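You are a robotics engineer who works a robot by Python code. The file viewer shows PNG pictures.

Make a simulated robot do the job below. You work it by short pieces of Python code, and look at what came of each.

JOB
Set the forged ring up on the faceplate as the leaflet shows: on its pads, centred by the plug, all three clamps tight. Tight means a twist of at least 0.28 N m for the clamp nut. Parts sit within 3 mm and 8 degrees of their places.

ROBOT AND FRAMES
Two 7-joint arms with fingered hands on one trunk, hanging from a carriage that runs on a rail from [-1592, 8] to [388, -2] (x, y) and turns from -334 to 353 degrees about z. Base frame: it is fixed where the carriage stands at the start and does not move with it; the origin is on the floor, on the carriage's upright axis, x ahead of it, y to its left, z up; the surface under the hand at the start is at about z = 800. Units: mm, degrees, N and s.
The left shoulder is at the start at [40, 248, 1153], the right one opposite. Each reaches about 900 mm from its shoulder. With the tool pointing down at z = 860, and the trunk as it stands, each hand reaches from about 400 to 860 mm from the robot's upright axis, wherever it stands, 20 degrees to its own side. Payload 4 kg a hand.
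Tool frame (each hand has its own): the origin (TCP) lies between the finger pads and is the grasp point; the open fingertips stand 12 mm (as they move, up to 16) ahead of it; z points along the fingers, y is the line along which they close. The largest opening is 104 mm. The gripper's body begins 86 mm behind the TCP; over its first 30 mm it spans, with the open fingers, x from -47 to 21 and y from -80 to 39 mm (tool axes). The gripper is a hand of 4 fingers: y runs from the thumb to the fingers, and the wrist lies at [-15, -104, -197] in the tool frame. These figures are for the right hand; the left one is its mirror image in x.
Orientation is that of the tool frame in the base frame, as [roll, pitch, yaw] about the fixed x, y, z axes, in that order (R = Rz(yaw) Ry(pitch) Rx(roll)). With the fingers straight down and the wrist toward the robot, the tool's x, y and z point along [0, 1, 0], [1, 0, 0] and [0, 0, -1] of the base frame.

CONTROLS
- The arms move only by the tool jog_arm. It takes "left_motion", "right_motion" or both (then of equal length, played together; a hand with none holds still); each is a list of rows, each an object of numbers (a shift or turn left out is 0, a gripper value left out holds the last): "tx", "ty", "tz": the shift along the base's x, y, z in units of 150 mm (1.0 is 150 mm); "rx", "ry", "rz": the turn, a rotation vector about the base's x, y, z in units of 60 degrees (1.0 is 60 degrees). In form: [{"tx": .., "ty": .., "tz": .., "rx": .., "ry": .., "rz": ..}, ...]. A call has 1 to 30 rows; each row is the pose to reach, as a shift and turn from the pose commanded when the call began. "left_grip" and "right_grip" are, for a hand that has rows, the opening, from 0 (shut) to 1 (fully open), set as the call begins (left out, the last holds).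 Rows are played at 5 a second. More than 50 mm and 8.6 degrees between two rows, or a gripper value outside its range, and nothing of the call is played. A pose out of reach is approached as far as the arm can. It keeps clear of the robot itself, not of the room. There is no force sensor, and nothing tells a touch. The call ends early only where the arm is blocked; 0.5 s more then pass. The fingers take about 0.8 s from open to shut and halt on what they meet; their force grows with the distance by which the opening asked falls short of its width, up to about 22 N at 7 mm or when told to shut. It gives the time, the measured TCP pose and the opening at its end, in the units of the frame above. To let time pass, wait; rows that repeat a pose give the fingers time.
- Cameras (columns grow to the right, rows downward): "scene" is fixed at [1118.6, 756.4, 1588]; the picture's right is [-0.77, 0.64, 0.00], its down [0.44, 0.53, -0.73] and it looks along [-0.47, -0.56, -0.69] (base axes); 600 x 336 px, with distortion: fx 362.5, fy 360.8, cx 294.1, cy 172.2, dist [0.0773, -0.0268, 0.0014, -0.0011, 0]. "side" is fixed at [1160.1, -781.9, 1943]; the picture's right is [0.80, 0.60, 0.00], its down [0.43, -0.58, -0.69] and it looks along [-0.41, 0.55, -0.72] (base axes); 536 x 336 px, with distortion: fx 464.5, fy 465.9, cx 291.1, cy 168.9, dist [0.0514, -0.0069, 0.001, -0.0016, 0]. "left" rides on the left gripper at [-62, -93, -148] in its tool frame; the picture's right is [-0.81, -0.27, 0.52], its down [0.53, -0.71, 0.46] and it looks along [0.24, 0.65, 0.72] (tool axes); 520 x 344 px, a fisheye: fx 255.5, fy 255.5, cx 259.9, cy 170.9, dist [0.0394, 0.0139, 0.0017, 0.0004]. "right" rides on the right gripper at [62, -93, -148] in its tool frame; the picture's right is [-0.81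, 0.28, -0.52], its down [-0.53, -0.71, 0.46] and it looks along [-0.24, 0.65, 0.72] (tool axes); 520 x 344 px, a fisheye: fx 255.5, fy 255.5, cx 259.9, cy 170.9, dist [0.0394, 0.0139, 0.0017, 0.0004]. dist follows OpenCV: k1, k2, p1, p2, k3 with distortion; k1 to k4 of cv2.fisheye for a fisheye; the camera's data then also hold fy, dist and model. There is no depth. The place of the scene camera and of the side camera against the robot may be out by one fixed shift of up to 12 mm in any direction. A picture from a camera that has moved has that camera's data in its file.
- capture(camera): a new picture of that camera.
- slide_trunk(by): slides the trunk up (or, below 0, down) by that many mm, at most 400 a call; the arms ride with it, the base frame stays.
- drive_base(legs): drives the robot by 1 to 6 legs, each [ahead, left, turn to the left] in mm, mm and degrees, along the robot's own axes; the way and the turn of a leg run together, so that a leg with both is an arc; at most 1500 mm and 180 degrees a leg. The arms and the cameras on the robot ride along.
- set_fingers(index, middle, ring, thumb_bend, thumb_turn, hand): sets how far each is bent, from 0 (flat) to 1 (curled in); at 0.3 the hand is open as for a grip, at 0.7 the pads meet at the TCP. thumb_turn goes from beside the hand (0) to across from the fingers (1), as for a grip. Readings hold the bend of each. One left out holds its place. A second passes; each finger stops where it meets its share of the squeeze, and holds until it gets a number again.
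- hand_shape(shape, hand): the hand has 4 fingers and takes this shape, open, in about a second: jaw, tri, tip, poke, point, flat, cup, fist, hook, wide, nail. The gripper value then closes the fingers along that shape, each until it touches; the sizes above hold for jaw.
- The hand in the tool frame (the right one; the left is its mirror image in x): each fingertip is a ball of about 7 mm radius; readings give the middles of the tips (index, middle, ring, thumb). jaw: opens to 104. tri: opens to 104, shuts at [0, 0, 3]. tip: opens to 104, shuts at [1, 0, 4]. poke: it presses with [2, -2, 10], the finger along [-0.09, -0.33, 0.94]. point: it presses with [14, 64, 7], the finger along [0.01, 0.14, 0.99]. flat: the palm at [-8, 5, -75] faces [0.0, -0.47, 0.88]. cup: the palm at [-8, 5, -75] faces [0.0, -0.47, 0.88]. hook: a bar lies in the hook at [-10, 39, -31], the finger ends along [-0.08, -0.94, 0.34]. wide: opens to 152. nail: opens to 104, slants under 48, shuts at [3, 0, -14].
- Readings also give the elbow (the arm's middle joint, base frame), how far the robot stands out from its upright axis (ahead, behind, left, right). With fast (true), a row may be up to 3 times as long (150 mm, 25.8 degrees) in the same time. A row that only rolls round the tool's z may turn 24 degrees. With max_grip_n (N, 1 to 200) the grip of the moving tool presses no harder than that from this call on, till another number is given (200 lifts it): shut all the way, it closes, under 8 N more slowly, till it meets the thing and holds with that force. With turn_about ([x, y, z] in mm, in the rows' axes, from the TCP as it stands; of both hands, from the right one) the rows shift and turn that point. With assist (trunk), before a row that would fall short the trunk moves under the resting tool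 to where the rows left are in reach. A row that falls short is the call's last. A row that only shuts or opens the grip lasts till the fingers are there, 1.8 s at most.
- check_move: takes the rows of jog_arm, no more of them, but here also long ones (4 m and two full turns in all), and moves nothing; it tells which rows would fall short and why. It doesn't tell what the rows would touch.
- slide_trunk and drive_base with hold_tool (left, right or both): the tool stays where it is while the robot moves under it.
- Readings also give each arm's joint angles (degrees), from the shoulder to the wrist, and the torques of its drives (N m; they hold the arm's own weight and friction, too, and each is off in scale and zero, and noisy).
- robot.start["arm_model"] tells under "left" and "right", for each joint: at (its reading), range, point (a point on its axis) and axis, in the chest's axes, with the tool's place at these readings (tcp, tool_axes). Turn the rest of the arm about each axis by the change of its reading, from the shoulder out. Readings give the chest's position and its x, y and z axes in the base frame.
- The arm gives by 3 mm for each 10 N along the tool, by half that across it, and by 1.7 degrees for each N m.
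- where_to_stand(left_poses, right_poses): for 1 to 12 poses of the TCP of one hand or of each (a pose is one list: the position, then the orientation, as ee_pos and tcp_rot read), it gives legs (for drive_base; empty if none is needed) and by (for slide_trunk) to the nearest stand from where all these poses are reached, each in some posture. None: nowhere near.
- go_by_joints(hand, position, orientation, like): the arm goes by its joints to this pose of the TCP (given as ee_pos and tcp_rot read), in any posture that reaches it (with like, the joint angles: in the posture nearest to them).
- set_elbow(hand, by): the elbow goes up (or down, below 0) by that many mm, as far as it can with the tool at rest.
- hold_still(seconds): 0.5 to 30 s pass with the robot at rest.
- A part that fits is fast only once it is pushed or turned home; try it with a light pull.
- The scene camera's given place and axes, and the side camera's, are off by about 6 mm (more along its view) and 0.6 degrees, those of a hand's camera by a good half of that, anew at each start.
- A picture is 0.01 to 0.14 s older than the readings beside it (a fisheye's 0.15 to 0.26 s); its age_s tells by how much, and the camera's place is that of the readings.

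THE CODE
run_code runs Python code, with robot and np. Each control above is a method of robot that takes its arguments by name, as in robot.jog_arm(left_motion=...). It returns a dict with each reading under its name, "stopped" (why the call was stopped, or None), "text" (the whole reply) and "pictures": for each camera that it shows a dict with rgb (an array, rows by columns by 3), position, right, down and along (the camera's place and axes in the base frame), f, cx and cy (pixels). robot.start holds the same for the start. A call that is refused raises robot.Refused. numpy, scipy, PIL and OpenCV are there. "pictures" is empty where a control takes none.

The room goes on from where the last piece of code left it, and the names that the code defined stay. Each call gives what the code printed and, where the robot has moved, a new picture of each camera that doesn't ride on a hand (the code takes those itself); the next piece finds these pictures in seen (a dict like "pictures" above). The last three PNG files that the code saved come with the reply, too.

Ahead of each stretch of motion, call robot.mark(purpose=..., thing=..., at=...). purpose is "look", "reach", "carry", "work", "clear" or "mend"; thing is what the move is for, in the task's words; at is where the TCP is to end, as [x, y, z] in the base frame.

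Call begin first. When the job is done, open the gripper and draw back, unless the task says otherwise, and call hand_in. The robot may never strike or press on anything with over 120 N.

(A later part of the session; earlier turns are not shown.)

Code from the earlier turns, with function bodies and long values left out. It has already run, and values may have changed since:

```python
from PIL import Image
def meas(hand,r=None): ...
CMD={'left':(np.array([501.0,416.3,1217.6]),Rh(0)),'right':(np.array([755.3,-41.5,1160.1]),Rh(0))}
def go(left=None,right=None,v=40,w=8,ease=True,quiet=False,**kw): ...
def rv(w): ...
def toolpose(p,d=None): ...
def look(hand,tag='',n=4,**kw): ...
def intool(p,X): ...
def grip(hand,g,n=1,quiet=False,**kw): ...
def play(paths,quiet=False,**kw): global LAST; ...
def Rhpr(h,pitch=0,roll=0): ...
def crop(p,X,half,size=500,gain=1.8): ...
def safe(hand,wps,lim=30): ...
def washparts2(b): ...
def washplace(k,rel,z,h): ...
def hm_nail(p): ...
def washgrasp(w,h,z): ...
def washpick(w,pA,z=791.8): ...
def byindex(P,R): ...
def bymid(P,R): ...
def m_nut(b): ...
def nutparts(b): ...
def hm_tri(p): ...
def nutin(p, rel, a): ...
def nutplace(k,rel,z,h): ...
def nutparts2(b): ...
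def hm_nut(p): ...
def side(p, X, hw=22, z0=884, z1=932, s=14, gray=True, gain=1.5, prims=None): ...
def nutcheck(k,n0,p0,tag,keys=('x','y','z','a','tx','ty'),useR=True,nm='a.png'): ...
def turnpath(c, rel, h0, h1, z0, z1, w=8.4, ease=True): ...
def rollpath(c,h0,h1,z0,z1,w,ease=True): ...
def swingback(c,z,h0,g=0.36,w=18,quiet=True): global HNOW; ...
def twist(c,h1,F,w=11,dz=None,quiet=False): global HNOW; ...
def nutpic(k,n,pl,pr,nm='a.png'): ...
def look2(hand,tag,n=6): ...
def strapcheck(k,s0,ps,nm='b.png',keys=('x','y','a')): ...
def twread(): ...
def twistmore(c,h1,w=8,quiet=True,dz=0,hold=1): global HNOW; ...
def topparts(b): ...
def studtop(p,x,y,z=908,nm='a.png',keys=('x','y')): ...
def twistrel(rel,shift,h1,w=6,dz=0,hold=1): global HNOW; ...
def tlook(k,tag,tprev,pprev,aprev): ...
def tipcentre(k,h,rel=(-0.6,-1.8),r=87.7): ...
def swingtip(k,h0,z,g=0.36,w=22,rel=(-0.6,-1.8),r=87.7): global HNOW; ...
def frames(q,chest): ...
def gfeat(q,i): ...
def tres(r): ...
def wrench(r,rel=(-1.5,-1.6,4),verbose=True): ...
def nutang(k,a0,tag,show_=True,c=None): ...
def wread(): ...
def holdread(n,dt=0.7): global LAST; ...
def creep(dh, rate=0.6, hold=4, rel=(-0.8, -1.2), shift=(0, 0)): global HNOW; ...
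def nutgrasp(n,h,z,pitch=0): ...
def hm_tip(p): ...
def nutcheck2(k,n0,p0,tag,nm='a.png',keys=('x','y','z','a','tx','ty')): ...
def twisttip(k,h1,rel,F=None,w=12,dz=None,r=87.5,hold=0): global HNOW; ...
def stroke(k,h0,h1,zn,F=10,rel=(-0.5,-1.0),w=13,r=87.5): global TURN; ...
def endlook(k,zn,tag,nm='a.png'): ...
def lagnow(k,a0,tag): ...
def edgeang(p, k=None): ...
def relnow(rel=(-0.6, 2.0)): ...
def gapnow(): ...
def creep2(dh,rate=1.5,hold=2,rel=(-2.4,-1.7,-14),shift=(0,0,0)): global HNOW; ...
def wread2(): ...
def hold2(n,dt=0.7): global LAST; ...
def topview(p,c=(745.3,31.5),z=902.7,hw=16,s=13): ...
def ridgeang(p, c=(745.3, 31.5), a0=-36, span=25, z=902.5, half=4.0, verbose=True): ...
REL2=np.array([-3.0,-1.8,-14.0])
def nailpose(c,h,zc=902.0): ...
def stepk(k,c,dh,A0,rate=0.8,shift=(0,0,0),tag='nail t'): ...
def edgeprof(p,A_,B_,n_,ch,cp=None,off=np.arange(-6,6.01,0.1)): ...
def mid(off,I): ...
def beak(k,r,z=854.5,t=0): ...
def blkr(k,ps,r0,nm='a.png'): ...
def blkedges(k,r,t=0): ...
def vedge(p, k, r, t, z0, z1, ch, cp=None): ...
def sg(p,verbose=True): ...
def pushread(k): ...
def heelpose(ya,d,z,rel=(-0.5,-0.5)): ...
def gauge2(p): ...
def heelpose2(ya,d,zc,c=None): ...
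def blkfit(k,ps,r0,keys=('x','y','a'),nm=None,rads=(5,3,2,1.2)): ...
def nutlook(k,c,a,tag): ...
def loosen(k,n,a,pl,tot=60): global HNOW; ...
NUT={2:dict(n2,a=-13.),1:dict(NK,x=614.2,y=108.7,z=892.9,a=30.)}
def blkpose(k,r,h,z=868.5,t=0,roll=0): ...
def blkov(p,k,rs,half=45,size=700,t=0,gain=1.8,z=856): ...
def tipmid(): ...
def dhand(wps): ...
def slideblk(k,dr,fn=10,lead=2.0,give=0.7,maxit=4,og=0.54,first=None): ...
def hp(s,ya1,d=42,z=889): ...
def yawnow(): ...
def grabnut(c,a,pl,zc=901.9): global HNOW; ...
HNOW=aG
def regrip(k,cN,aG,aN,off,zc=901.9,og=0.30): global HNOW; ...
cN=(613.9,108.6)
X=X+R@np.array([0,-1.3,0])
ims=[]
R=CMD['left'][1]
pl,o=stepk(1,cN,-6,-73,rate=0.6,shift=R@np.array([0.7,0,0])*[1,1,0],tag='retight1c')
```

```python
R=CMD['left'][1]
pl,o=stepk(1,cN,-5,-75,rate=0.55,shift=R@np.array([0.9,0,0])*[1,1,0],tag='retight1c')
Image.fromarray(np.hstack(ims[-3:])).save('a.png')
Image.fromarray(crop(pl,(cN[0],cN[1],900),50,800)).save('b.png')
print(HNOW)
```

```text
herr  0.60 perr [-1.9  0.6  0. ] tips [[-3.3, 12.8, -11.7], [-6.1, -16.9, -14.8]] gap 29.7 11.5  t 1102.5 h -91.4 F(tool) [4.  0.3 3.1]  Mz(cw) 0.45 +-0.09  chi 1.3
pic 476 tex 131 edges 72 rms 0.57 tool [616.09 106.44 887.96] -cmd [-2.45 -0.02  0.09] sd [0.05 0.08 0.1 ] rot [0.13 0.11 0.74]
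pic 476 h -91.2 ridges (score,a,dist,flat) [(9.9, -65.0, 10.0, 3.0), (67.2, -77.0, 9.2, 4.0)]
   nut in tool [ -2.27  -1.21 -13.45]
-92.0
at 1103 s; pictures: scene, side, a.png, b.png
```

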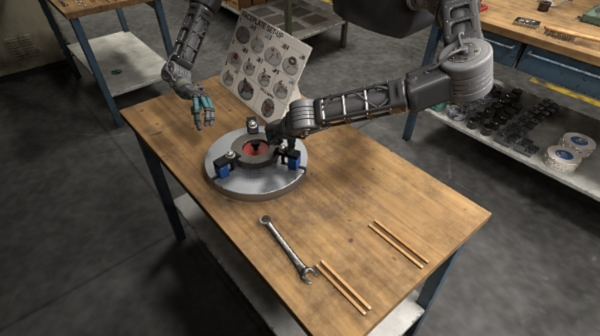

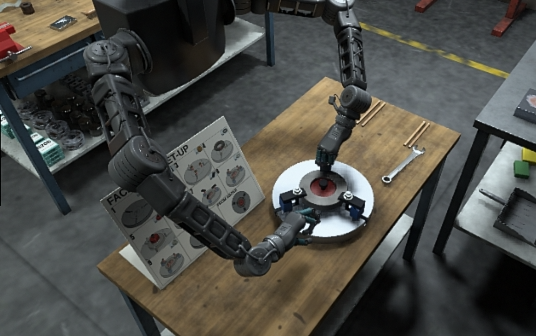

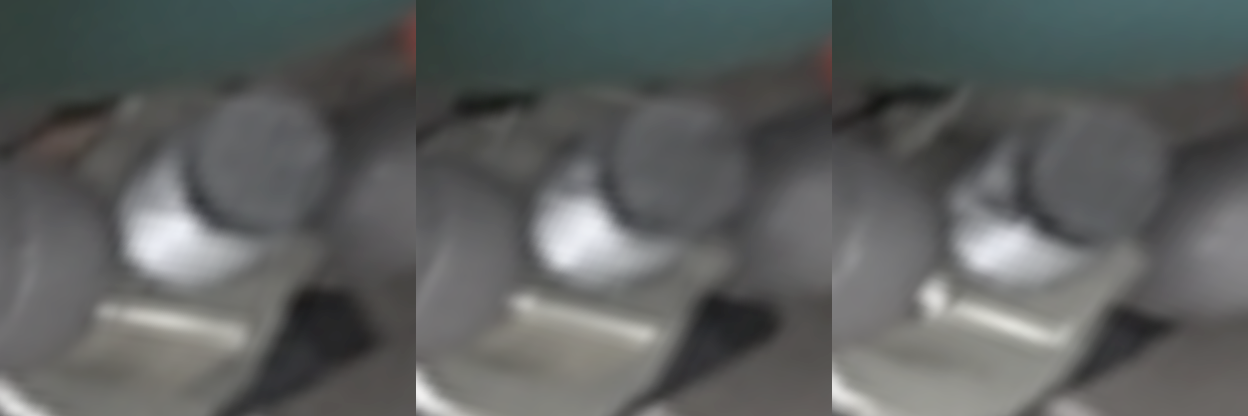

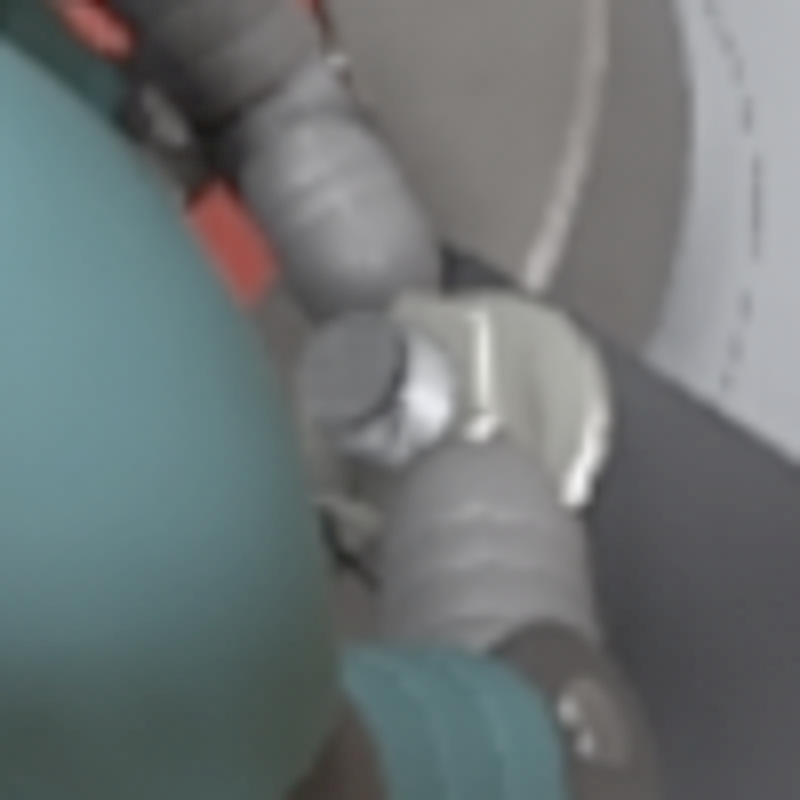

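```python
R=CMD['left'][1]
pl,o=stepk(1,cN,-3,-77,rate=0.5,shift=R@np.array([0.8,0,0])*[1,1,0],tag='retight1c')
Image.fromarray(np.hstack(ims[-3:])).save('a.png')
Image.fromarray(crop(pl,(cN[0],cN[1],900),50,800)).save('b.png')
print(HNOW)
```

```text
herr  0.50 perr [-2.5  0.7  0.2] tips [[-3.1, 14.2, -13.2], [-6.1, -16.9, -14.8]] gap 31.1 12.0  t 1104.4 h -94.5 F(tool) [6.1 1.4 4.7]  Mz(cw) 0.45 +-0.09  chi 1.5
pic 477 tex 142 edges 78 rms 0.58 tool [616.11 106.3  887.76] -cmd [-3.08  0.02 -0.11] sd [0.05 0.08 0.1 ] rot [0.27 0.27 0.62]
pic 477 h -94.4 ridges (score,a,dist,flat) [(12.4, -67.0, 10.0, 3.0), (54.9, -75.0, 9.1, 4.0)]
   nut in tool [ -2.45  -1.24 -13.64]
-95.0
at 1104 s; pictures: scene, side, a.png, b.png
```

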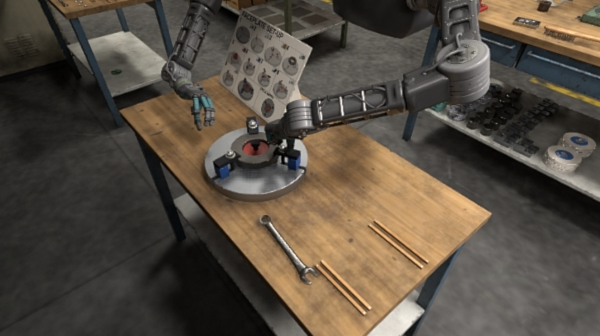

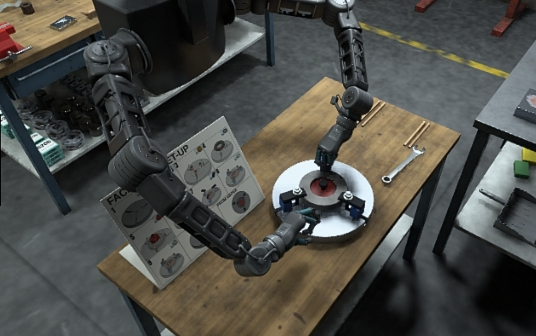

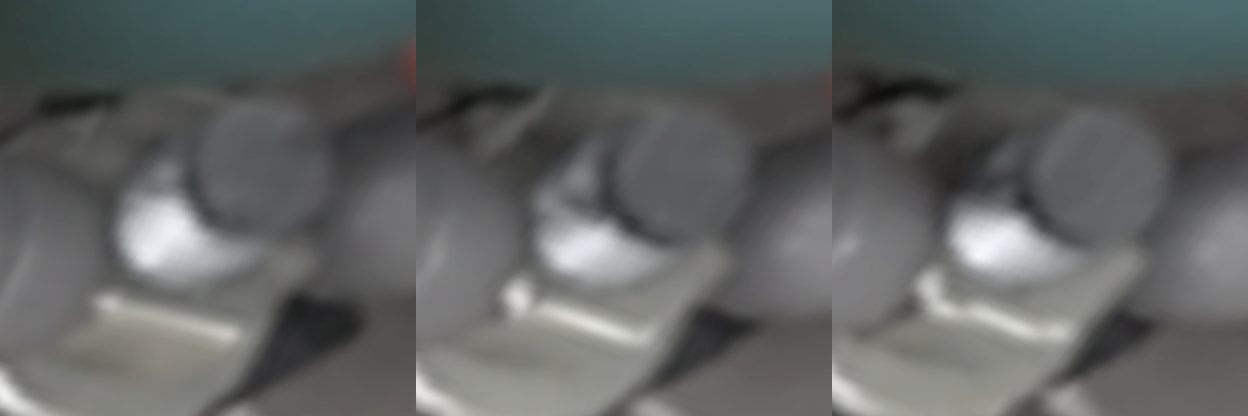

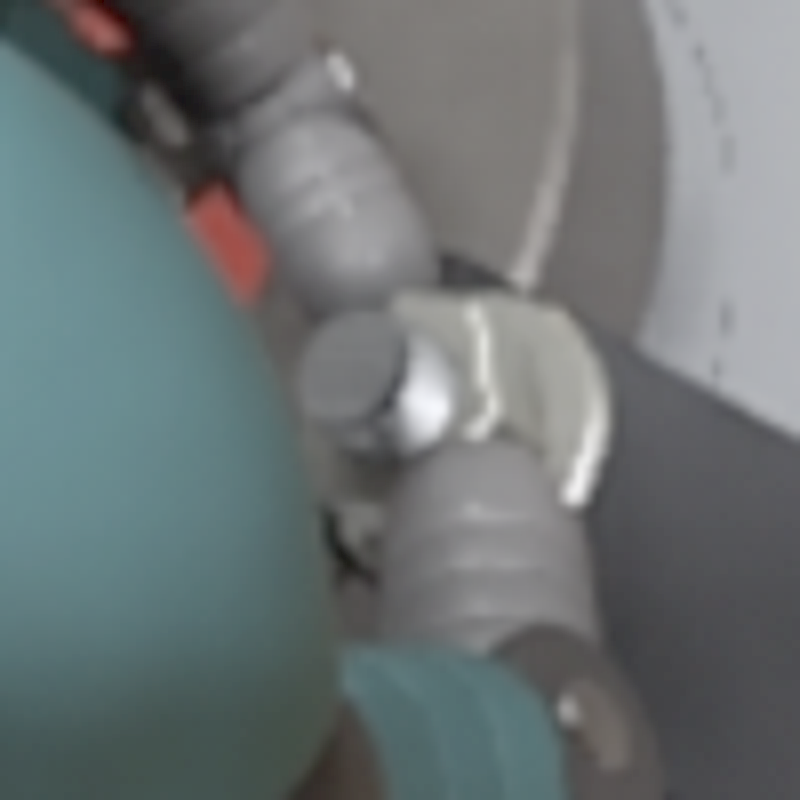

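```python
NUT[1].update(x=613.9,y=108.6,a=-77)
def release():
    X,R=CMD['left']; X=X+[0,0,max(0,(meas('left')[0]-X)[2]-1)]
    play({'left':[(X,R)]*3+[(X+[0,0,z],R) for z in (3,9,17)]},True,left_grip=0.33,max_grip_n=200)
cN=(613.25,-43.86); aN=-13.0
Xn,Rn=nailpose(cN,aN,zc=901.9)
X,R=CMD['left']
wps=[(X+[0,-6,34],R,20),((X+Xn)/2+[0,0,40],Rhpr(-54,4,0)),(Xn+[0,6,32],Rn),(Xn+[0,0,16],Rn,8)]
print(safe('left',wps+[(Xn,Rn),nailpose(cN,-50),nailpose(cN,-92)]),dhand([w[:2] for w in wps]+[(Xn,Rn),nailpose(cN,-50),nailpose(cN,-92)]))
robot.mark(purpose='reach',thing='nut of the third clamp',at=[float(v) for v in Xn])
release()
go(left=wps,v=30,w=7.5)
n,pl,o=nutlook(2,cN,aN,'retight2 hover')
print(intool(pl,np.array([n['x'],n['y'],902])), pl['tips'][[0,3]])
pr=look('right','retight2 hover')
Image.fromarray(np.array(Image.fromarray(pl['rgb']).resize((1040,688),Image.BICUBIC))).save('a.png')
```

```text
81.11225811082872 44.69400062961631
t 1110.4 left [615.6 -42.7 903.8] h -13.1 open 34.0 err [-1.03 -1.14 -0.26] [-0.22 -0.05 -0.1 ] 
     q [78.3, 21.1, -104.8, 106.0, 30.9, -69.3, 89.3] elb [466.0, 336.8, 1192.6] chest [121.6, 0.6, 1261.2] 
     tips [[-1.9, 24.4, -13.6], [8.4, -4.1, -48.1], [24.9, -7.0, -56.3], [-1.8, -24.4, -14.4]] turn [50.0, -110.0]
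pic 478 tex 144 edges 65 rms 0.63 tool [616.84 -41.49 903.3 ] -cmd [ 0.21  0.07 -0.76] sd [0.11 0.09 0.1 ] rot [-0.29  0.05 -0.02]
x=613.32(0.08) y=-43.50(0.07) a=-14.46(1.16) n 128 rms 0.95
nut r,t [87.73 -0.19]
pic 478 h -13.0 ridges (score,a,dist,flat) [(26.4, -7.0, 9.0, 3.0), (25.2, -16.0, 9.1, 4.0)]
[-2.75 -3.06  1.1 ] [[ -1.9  24.4 -13.6]
 [ -1.8 -24.4 -14.4]]
pic 479 tex 28 edges 118 rms 0.86 tool [ 733.67 -137.85  898.73] -cmd [-1.33  0.15  0.73] sd [0.16 0.14 0.07] rot [ 0.11  0.06 -0.05]
at 1110 s; pictures: scene, side, b.png, a.png
```

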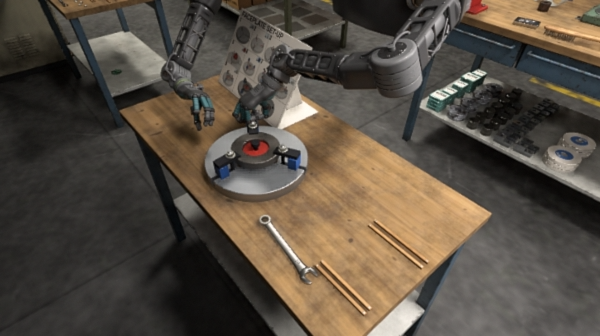

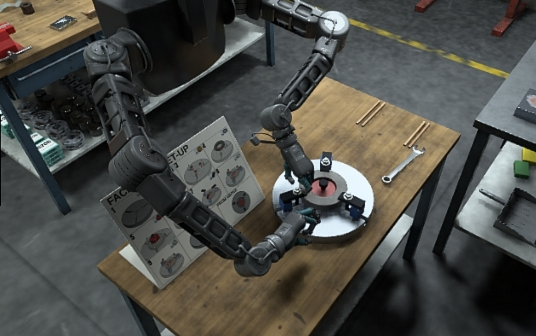

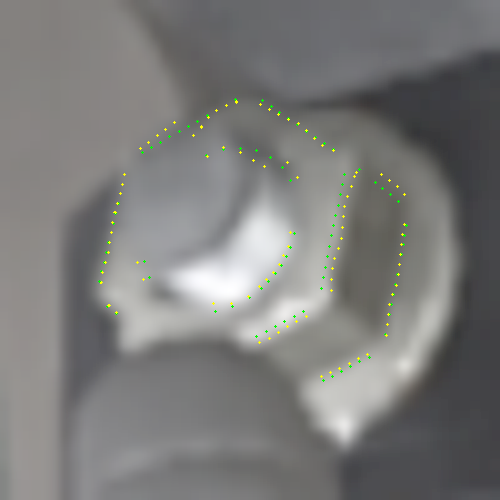

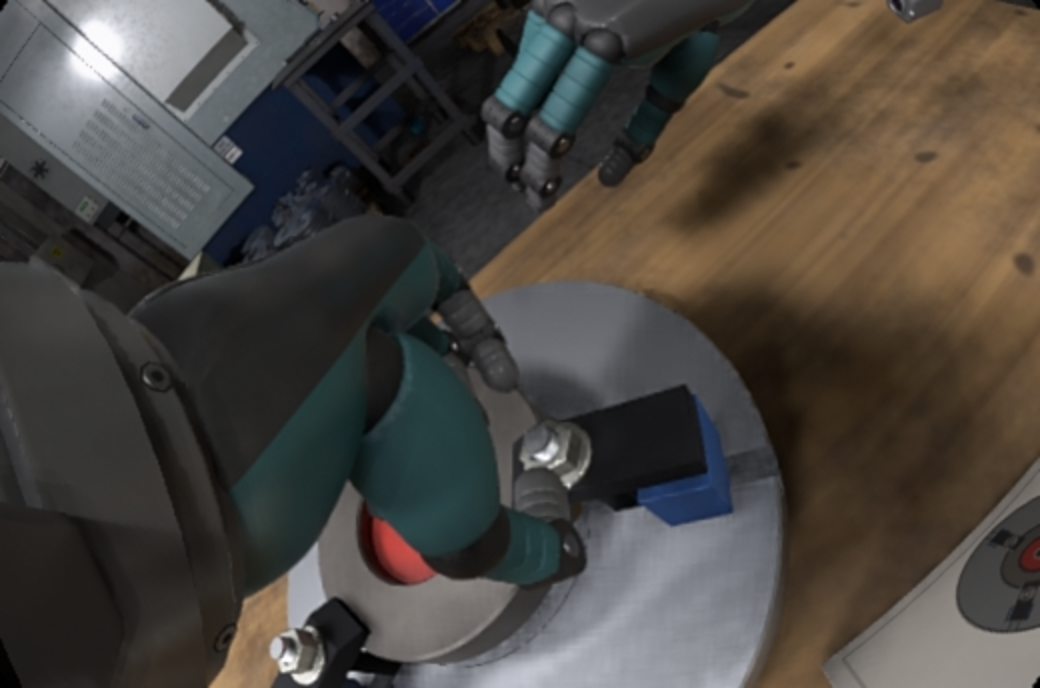

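```python
cN=(613.3,-43.65); aN=-13.0; ims=[]
robot.mark(purpose='work',thing='nut of the third clamp',at=[float(v) for v in nailpose(cN,aN-74)[0]])
if grabnut(cN,aN,pl,zc=901.6):
    creep2(-24,rate=3,hold=1,rel=REL2)
    if gapnow()>27: pl,o=stepk(2,cN,-22,aN-42,rate=1.8,tag='retight2')
Image.fromarray(np.hstack(ims)).save('a.png')
Image.fromarray(crop(pl,(cN[0],cN[1],900),50,800)).save('b.png')
print(HNOW)
```

```text
herr -0.10 perr [-0.9 -0.3  0.9] tips [[-2.9, 14.0, -12.8], [-2.7, -16.4, -15.3]] gap 30.4 13.6  t 1113.7 h -13.1 F(tool) [-0.6  0.3  1. ]  Mz(cw) 0.01 +-0.09  chi 0.8
herr  0.00 perr [ 1.5  0.1 -0.7] tips [[-4.1, 13.3, -12.6], [-3.6, -17.0, -13.5]] gap 30.3 10.7  t 1116.5 h -37.0 F(tool) [-2.3  2.1  4.5]  Mz(cw) 0.13 +-0.09  chi 0.7
herr  0.50 perr [ 1.1 -1.5 -0.5] tips [[-4.1, 13.3, -12.6], [-3.6, -17.0, -13.5]] gap 30.3 10.5  t 1119.7 h -58.5 F(tool) [-2.3  0.3 -0. ]  Mz(cw) 0.20 +-0.10  chi 2.2
pic 480 tex 98 edges 55 rms 0.57 tool [617.78 -43.62 888.33] -cmd [ 0.69  0.93 -0.2 ] sd [0.09 0.09 0.13] rot [0.05 0.23 0.36]
pic 480 h -58.6 ridges (score,a,dist,flat) [(7.1, -45.0, 9.5, 3.0), (39.6, -53.5, 9.3, 4.0)]
   nut in tool [ -3.88  -1.43 -13.09]
-59.0
at 1120 s; pictures: scene, side, a.png, b.png
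```

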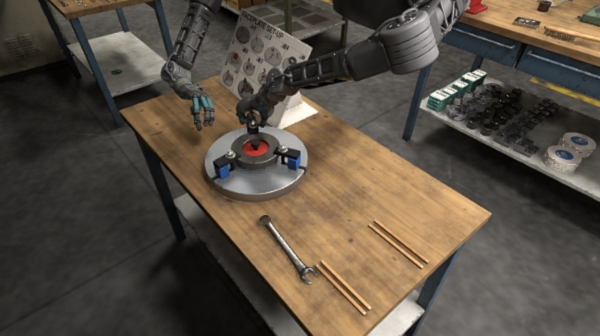

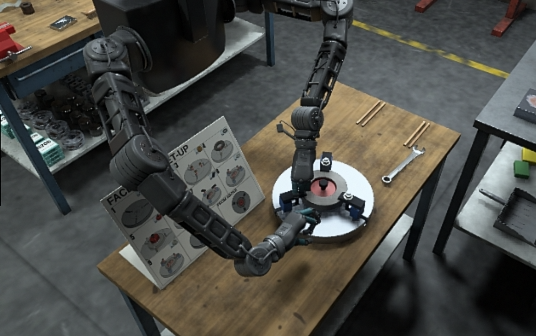

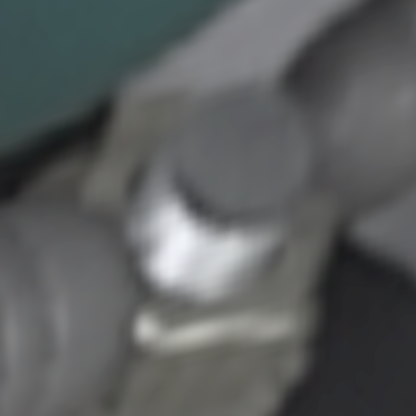

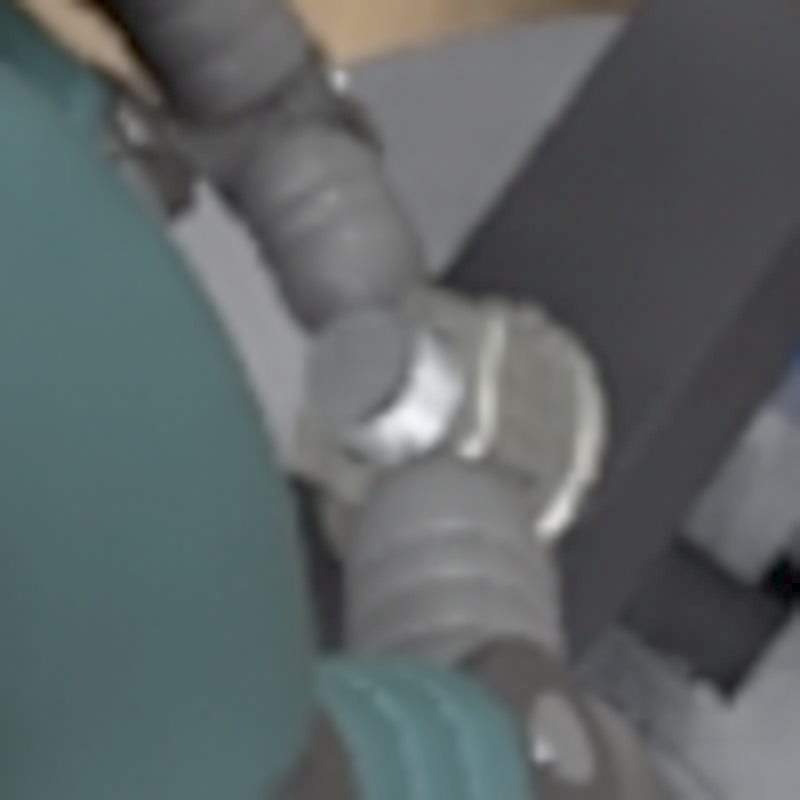

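```python
R=CMD['left'][1]
pl,o=stepk(2,cN,-15,-63,rate=1.0,shift=R@np.array([-0.9,0,0])*[1,1,0]+[0,0,-0.3],tag='retight2')
Image.fromarray(np.hstack(ims[-3:])).save('a.png')
Image.fromarray(crop(pl,(cN[0],cN[1],900),50,800)).save('b.png')
print(HNOW)
```

```text
herr  0.40 perr [ 0.7 -1.  -1.2] tips [[-3.1, 12.5, -11.9], [-3.7, -17.9, -13.5]] gap 30.4 10.8  t 1123.4 h -73.6 F(tool) [-2.7  0.8  2.2]  Mz(cw) 0.24 +-0.11  chi 1.8
pic 481 tex 90 edges 56 rms 0.52 tool [617.   -45.02 888.72] -cmd [1.03 1.   0.5 ] sd [0.09 0.1  0.13] rot [0.34 0.11 0.39]
pic 481 h -73.6 ridges (score,a,dist,flat) [(7.9, -54.0, 9.6, 3.0), (48.9, -62.0, 9.5, 4.0)]
   nut in tool [ -3.16  -1.55 -12.71]
-74.0
at 1123 s; pictures: scene, side, a.png, b.png
```

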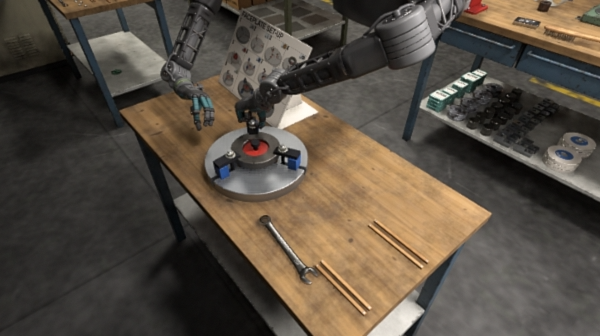

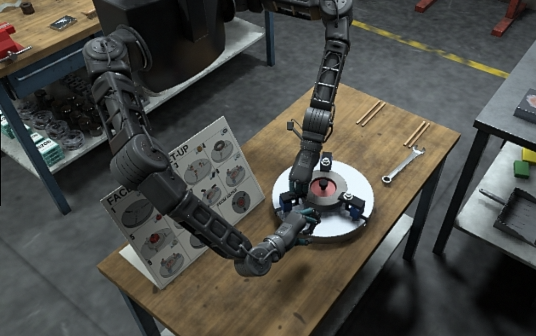

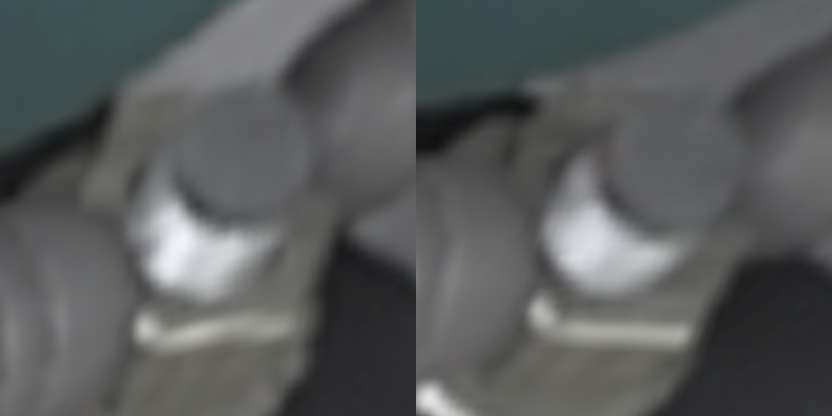

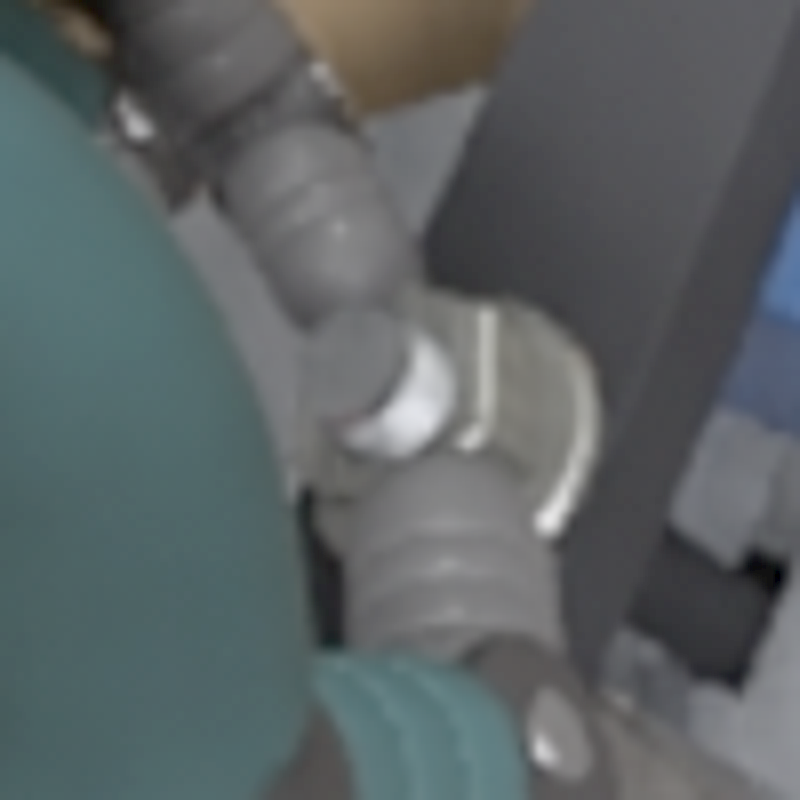

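```python
R=CMD['left'][1]
pl,o=stepk(2,cN,-9,-68,rate=0.7,shift=R@np.array([-0.3,0,0])*[1,1,0],tag='retight2')
Image.fromarray(np.hstack(ims[-3:])).save('a.png')
Image.fromarray(crop(pl,(cN[0],cN[1],900),50,800)).save('b.png')
print(HNOW)
```

```text
herr  0.40 perr [ 1.  -0.1 -0.9] tips [[-3.0, 12.9, -12.8], [-2.8, -17.4, -13.8]] gap 30.3 10.9  t 1126.7 h -82.6 F(tool) [-1.7  2.1  5. ]  Mz(cw) 0.34 +-0.10  chi 1.3
pic 482 tex 88 edges 61 rms 0.55 tool [616.3  -45.9  888.67] -cmd [0.96 0.75 0.45] sd [0.09 0.09 0.12] rot [0.24 0.03 0.5 ]
pic 482 h -82.5 ridges (score,a,dist,flat) [(10.8, -58.0, 9.6, 3.0), (74.0, -71.0, 9.0, 4.0)]
   nut in tool [ -2.68  -1.79 -12.77]
-83.0
at 1127 s; pictures: scene, side, a.png, b.png
```

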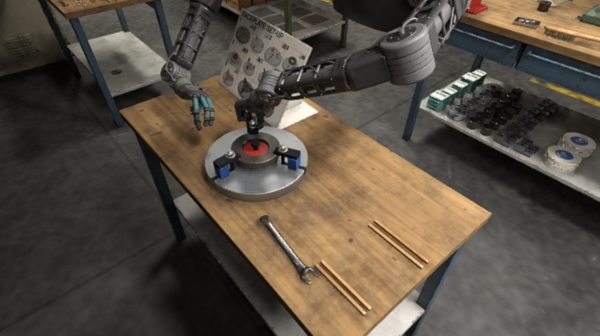

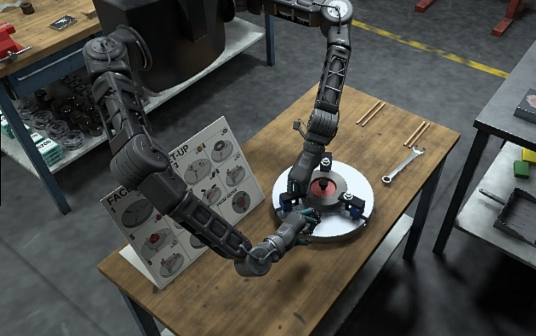

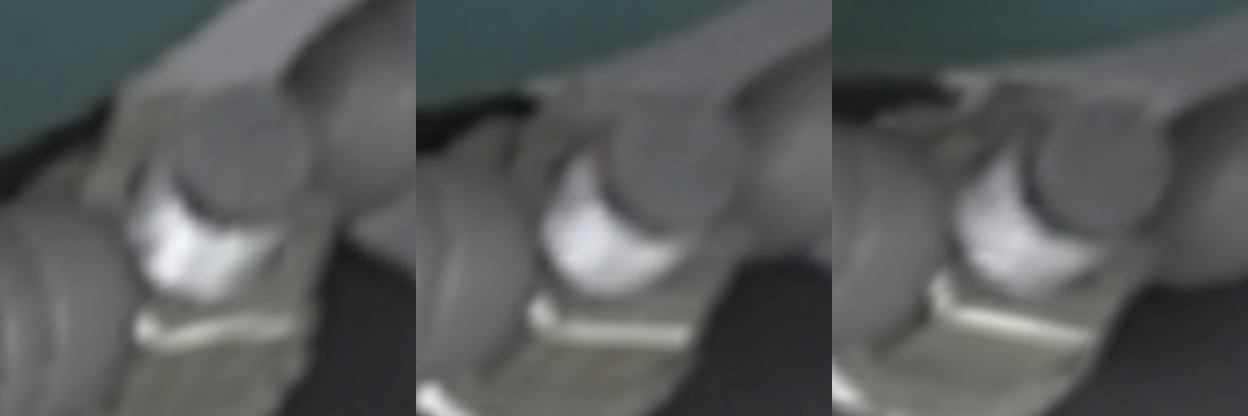

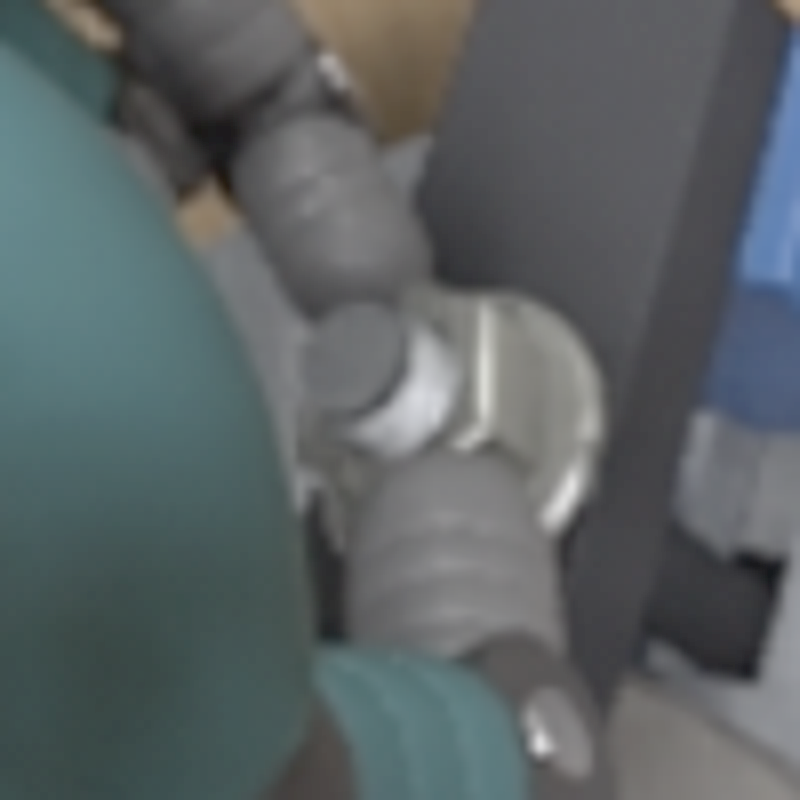

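```python
R=CMD['left'][1]
pl,o=stepk(2,cN,-6,-73,rate=0.55,shift=R@np.array([0.2,0,0])*[1,1,0],tag='retight2')
Image.fromarray(np.hstack(ims[-3:])).save('a.png')
Image.fromarray(crop(pl,(cN[0],cN[1],900),50,800)).save('b.png')
print(HNOW)
```

```text
herr  0.50 perr [-0.5 -0.9 -1.3] tips [[-4.1, 13.3, -12.0], [-2.2, -16.6, -13.5]] gap 29.9 11.2  t 1129.6 h -88.5 F(tool) [0.3 2.3 3.3]  Mz(cw) 0.45 +-0.10  chi 0.8
pic 483 tex 91 edges 58 rms 0.55 tool [615.39 -46.46 888.78] -cmd [0.12 0.5  0.56] sd [0.08 0.08 0.11] rot [ 0.22 -0.05  0.44]
pic 483 h -88.6 ridges (score,a,dist,flat) [(10.6, -63.0, 9.5, 3.0), (38.6, -80.0, 9.0, 4.0)]
   nut in tool [ -2.01  -2.03 -12.68]
-89.0
at 1130 s; pictures: scene, side, a.png, b.png
```

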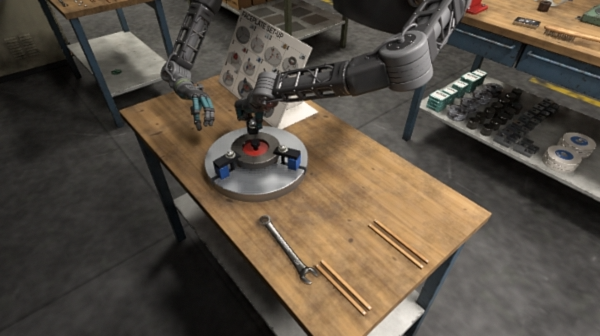

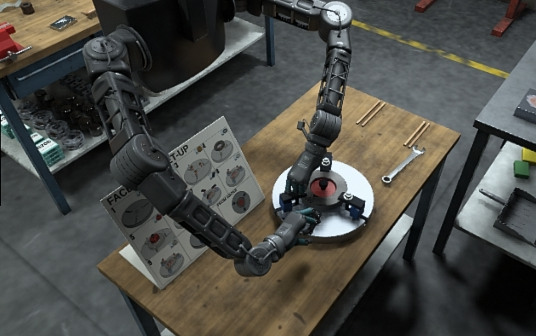

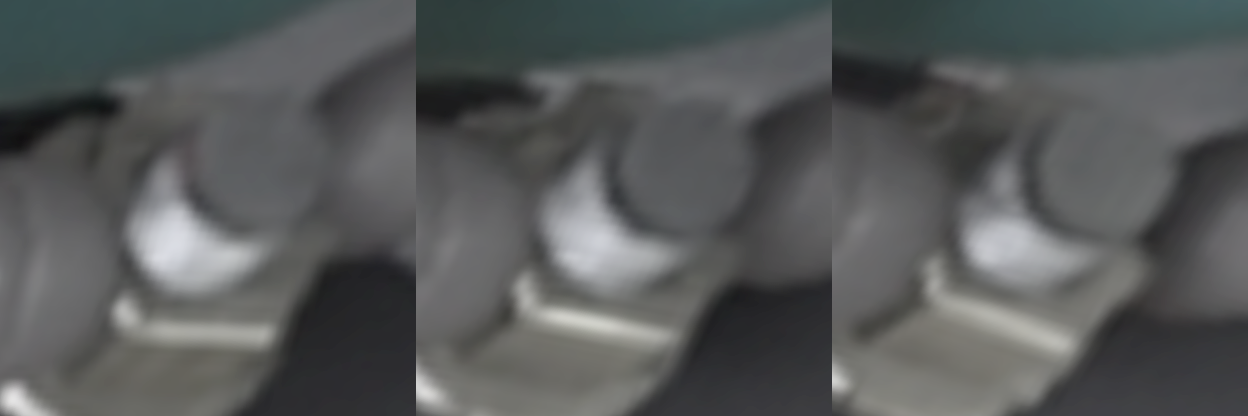

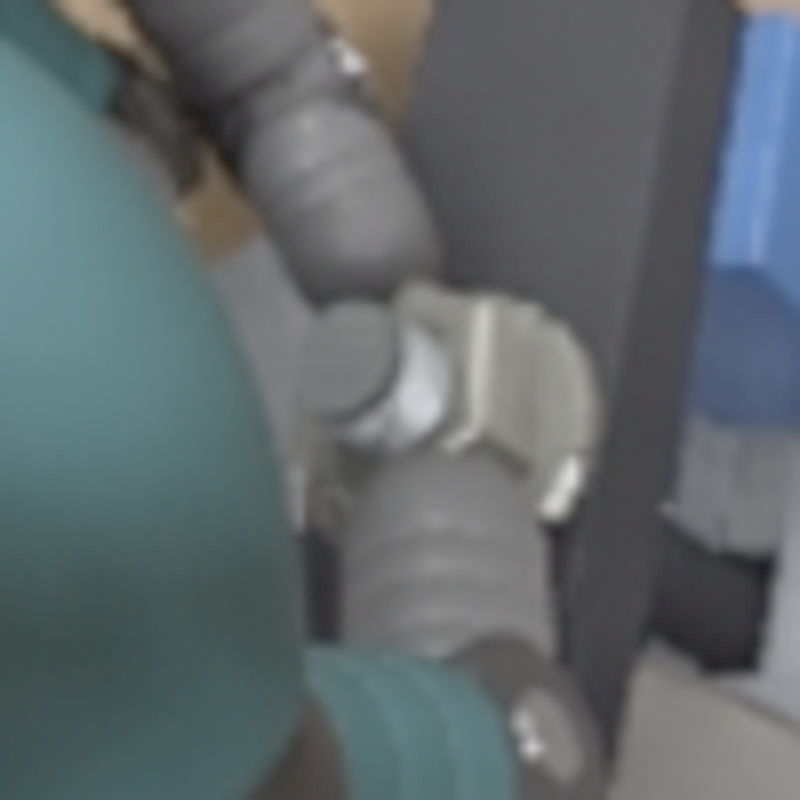

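```python
NUT[2].update(x=613.3,y=-43.65,a=-78)
cN=(746.0,31.6); aN=7.0
Xn,Rn=nailpose(cN,aN,zc=901.8)
X,R=CMD['left']
wps=[(X+[4,4,34],R,20),((X+Xn)/2+[0,8,42],Rhpr(-41,4,0)),(Xn+[-6,-2,32],Rn),(Xn+[0,0,16],Rn,8)]
print(safe('left',wps+[(Xn,Rn),nailpose(cN,-40),nailpose(cN,-82)]),dhand([w[:2] for w in wps]+[(Xn,Rn),nailpose(cN,-40),nailpose(cN,-82)]))
robot.mark(purpose='reach',thing='nut of the first clamp',at=[float(v) for v in Xn])
release()
go(left=wps,v=30,w=7.5)
n,pl,o=nutlook(0,cN,aN,'retight0 hover')
print(intool(pl,np.array([n['x'],n['y'],902])), pl['tips'][[0,3]])
pr=look('right','retight0 hover')
b2=blkfit(2,[pr],124.2,keys=('x','y'),rads=(2,1.5,1.2))
Image.fromarray(np.hstack([blkov(pr,2,[124.2],half=70),blkov(pr,0,[124.5],half=30)])).save('c.png')
Image.fromarray(np.array(Image.fromarray(pl['rgb']).resize((1040,688),Image.BICUBIC))).save('a.png')
```

```text
139.03865677071568 38.59605799233226
t 1135.9 left [746.9  34.5 902.4] h 7.0 open 35.4 err [-1.49 -0.42 -1.56] [ 0.11 -0.09 -0.  ] 
     q [84.2, 18.7, -109.8, 84.4, 41.2, -63.6, 93.7] elb [477.0, 322.6, 1225.4] chest [121.3, 0.1, 1268.6] 
     tips [[-1.5, 24.7, -12.3], [7.6, -4.7, -47.5], [25.0, -7.3, -55.6], [-1.4, -24.8, -14.4]] turn [50.0, -90.0]
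pic 484 tex 38 edges 65 rms 0.64 tool [746.83  34.93 903.68] -cmd [-1.56  0.02 -0.28] sd [0.18 0.1  0.11] rot [ 0.08 -0.3  -0.01]
x=745.75(0.07) y=31.53(0.06) a=4.54(1.20) n 137 rms 0.84
nut r,t [88.04 -0.19]
pic 484 h 7.0 ridges (score,a,dist,flat) [(47.0, 8.5, 8.8, 3.0), (12.8, 13.5, 7.7, 4.0)]
[-3.24 -1.61  1.56] [[ -1.5  24.7 -12.3]
 [ -1.4 -24.8 -14.4]]
pic 485 tex 25 edges 111 rms 0.84 tool [ 734.47 -137.77  898.69] -cmd [-0.53  0.23  0.69] sd [0.17 0.17 0.08] rot [ 0.05  0.12 -0.  ]
block 2 r,t [122.65  -2.07] yaw 0.0
at 1136 s; pictures: scene, side, b.png, c.png, a.png
```

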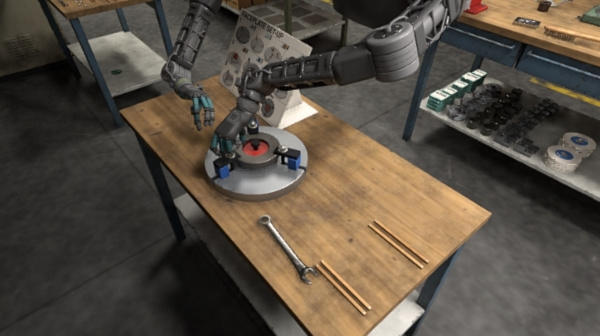

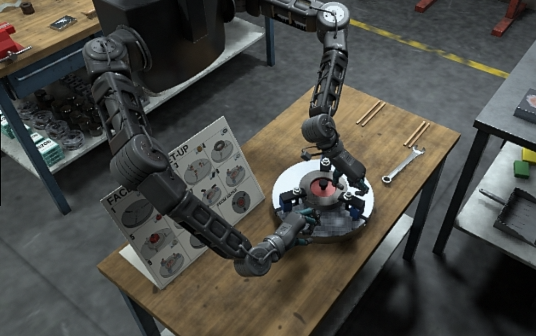

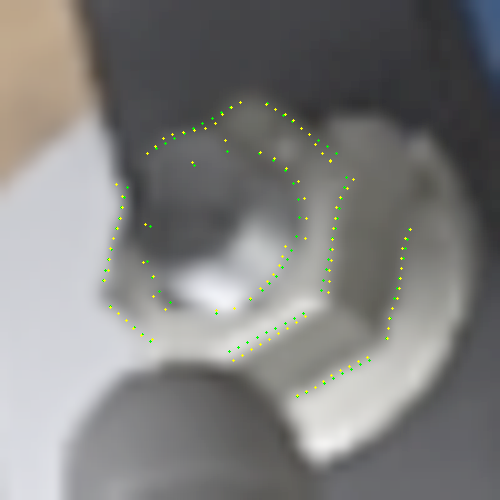

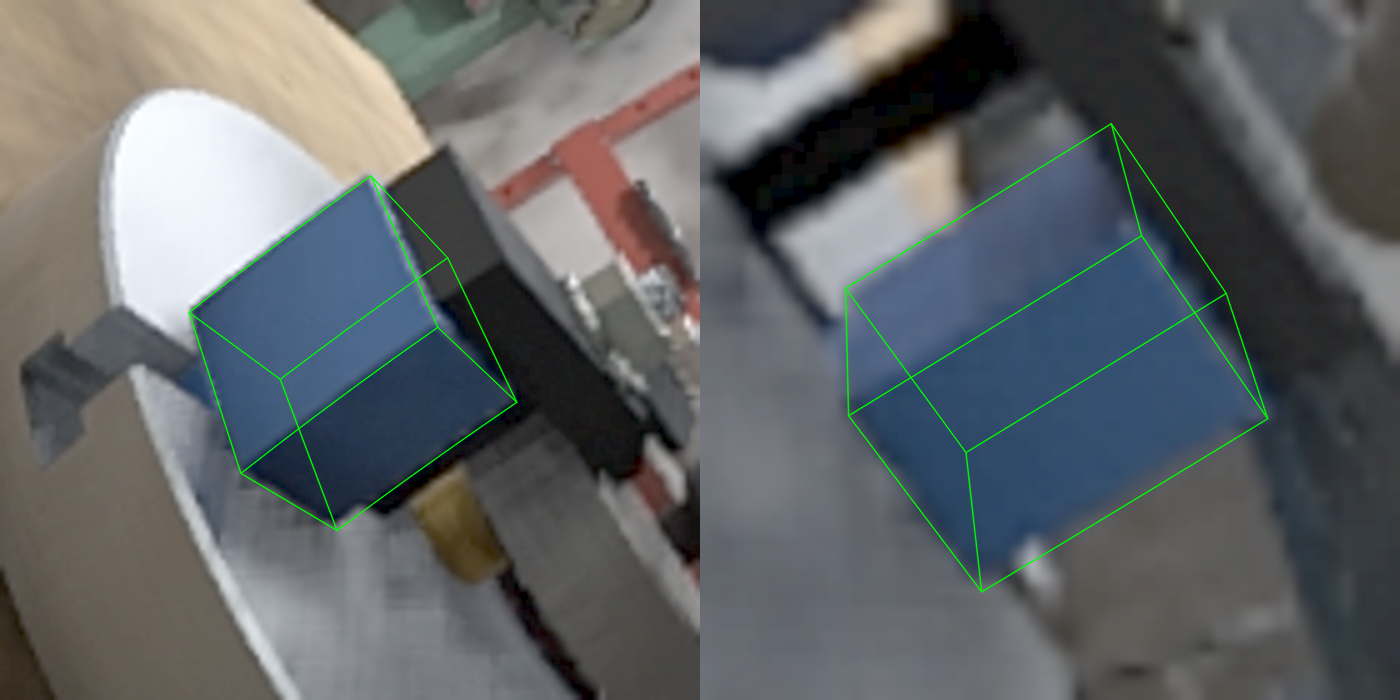

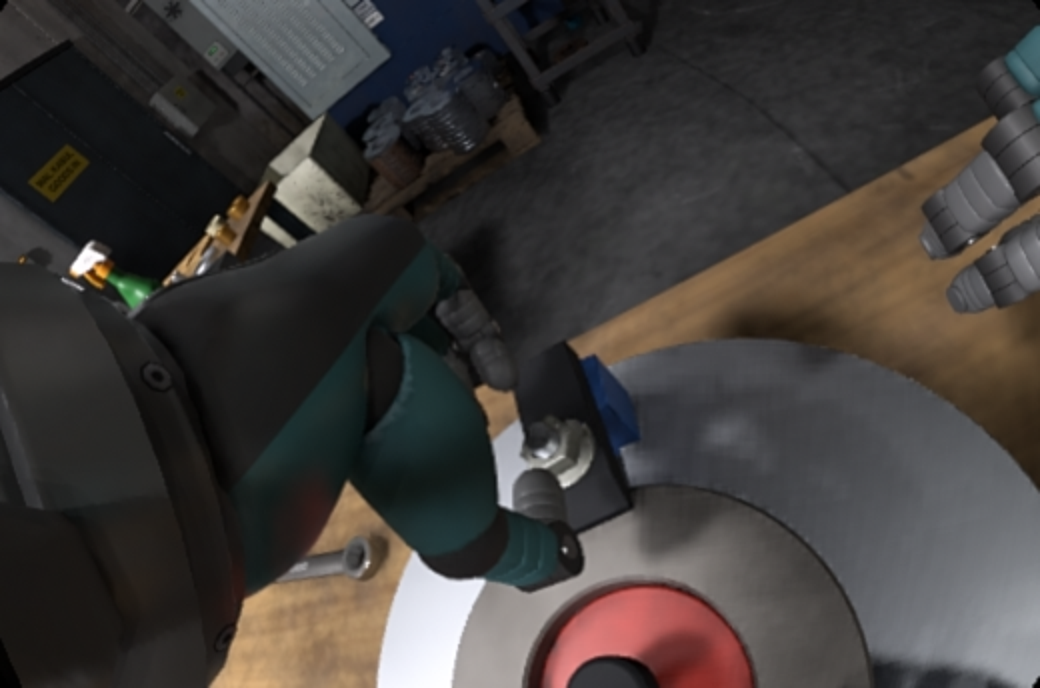

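```python
cN=(745.75,31.55); aN=6.5; ims=[]
robot.mark(purpose='work',thing='nut of the first clamp',at=[float(v) for v in nailpose(cN,aN-80)[0]])
if grabnut(cN,aN,pl,zc=901.6):
    creep2(-28,rate=3,hold=1,rel=REL2,shift=(-0.4,0,0))
    if gapnow()>27: pl,o=stepk(0,cN,-22,aN-45,rate=1.8,shift=(-0.4,0,0),tag='retight0')
Image.fromarray(np.hstack(ims)).save('a.png')
Image.fromarray(crop(pl,(cN[0],cN[1],900),50,800)).save('b.png')
print(HNOW)
```

```text
herr -0.00 perr [ 1.7 -0.8 -1.1] tips [[-4.1, 12.5, -13.3], [-3.0, -16.8, -15.2]] gap 29.3 12.7  t 1139.4 h 6.5 F(tool) [-0.8  1.   2.6]  Mz(cw) 0.06 +-0.09  chi 2.1
herr  0.40 perr [ 1.8 -1.1 -1.8] tips [[-4.9, 12.2, -12.6], [-3.8, -15.9, -14.4]] gap 28.1 11.5  t 1142.4 h -21.1 F(tool) [-3.7  1.2  3.9]  Mz(cw) 0.07 +-0.09  chi 2.2
herr  0.80 perr [ 3.   0.2 -2.9] tips [[-5.7, 13.4, -11.8], [-5.5, -16.9, -14.0]] gap 30.3 11.1  t 1145.6 h -42.7 F(tool) [-2.6  1.8  3.7]  Mz(cw) 0.20 +-0.10  chi 1.9
pic 486 tex 54 edges 61 rms 0.70 tool [751.74  34.2  890.12] -cmd [1.16 2.4  2.08] sd [0.13 0.08 0.13] rot [ 0.3  -0.05  0.88]
pic 486 h -42.6 ridges (score,a,dist,flat) [(8.0, -28.5, 9.2, 3.0), (44.6, -32.5, 8.8, 4.0)]
   nut in tool [ -5.96  -1.86 -11.35]
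-43.5
at 1146 s; pictures: scene, side, a.png, b.png
```

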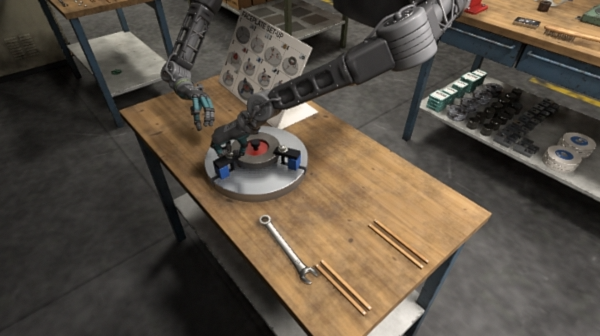

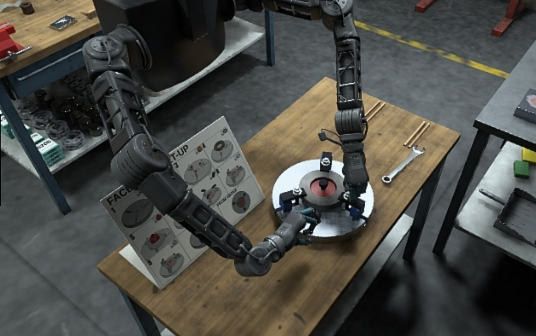

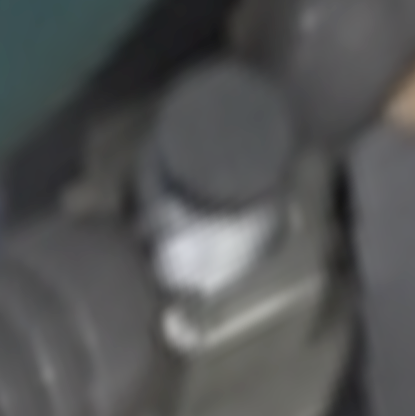

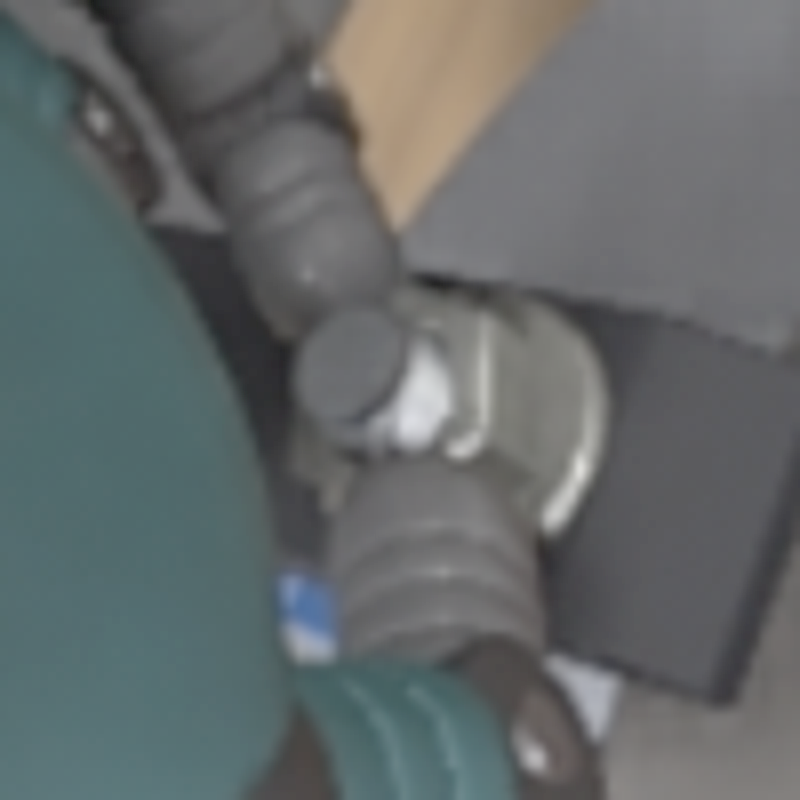

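```python
robot.mark(purpose='work',thing='nut of the first clamp',at=[float(v) for v in nailpose(cN,-74)[0]])
n,pl,o=regrip(0,cN,-30.0,-32.5,(-0.8,1.0,0.6),zc=901.5)
print(toolpose(pl)[0]-pl['cmd'][0])
```

```text
herr  0.30 perr [-0.5 -0.3 -0.2] tips [[-1.9, 23.2, -14.0], [-2.5, -24.3, -14.3]] gap 47.5 31.4  t 1148.0 h -29.7 F(tool) [ 0.3 -2.9 -1.9]  Mz(cw) 0.10 +-0.09  chi 0.8
pic 487 tex 44 edges 50 rms 0.62 tool [750.19  32.13 886.89] -cmd [-0.26  0.37 -0.17] sd [0.13 0.14 0.08] rot [-0.09 -0.08 -0.01]
x=746.21(0.09) y=31.29(0.09) a=-34.38(1.49) n 96 rms 1.05
nut r,t [88.5  -0.44]
pic 487 h -30.0 ridges (score,a,dist,flat) [(65.4, -34.5, 9.3, 3.0), (24.1, -32.0, 9.1, 4.0)]
nut in tool [ -2.73  -1.98 -14.59] [ -2.74  -2.51 -14.63]
[-0.26  0.37 -0.17]
at 1148 s; pictures: scene, side, b.png
```

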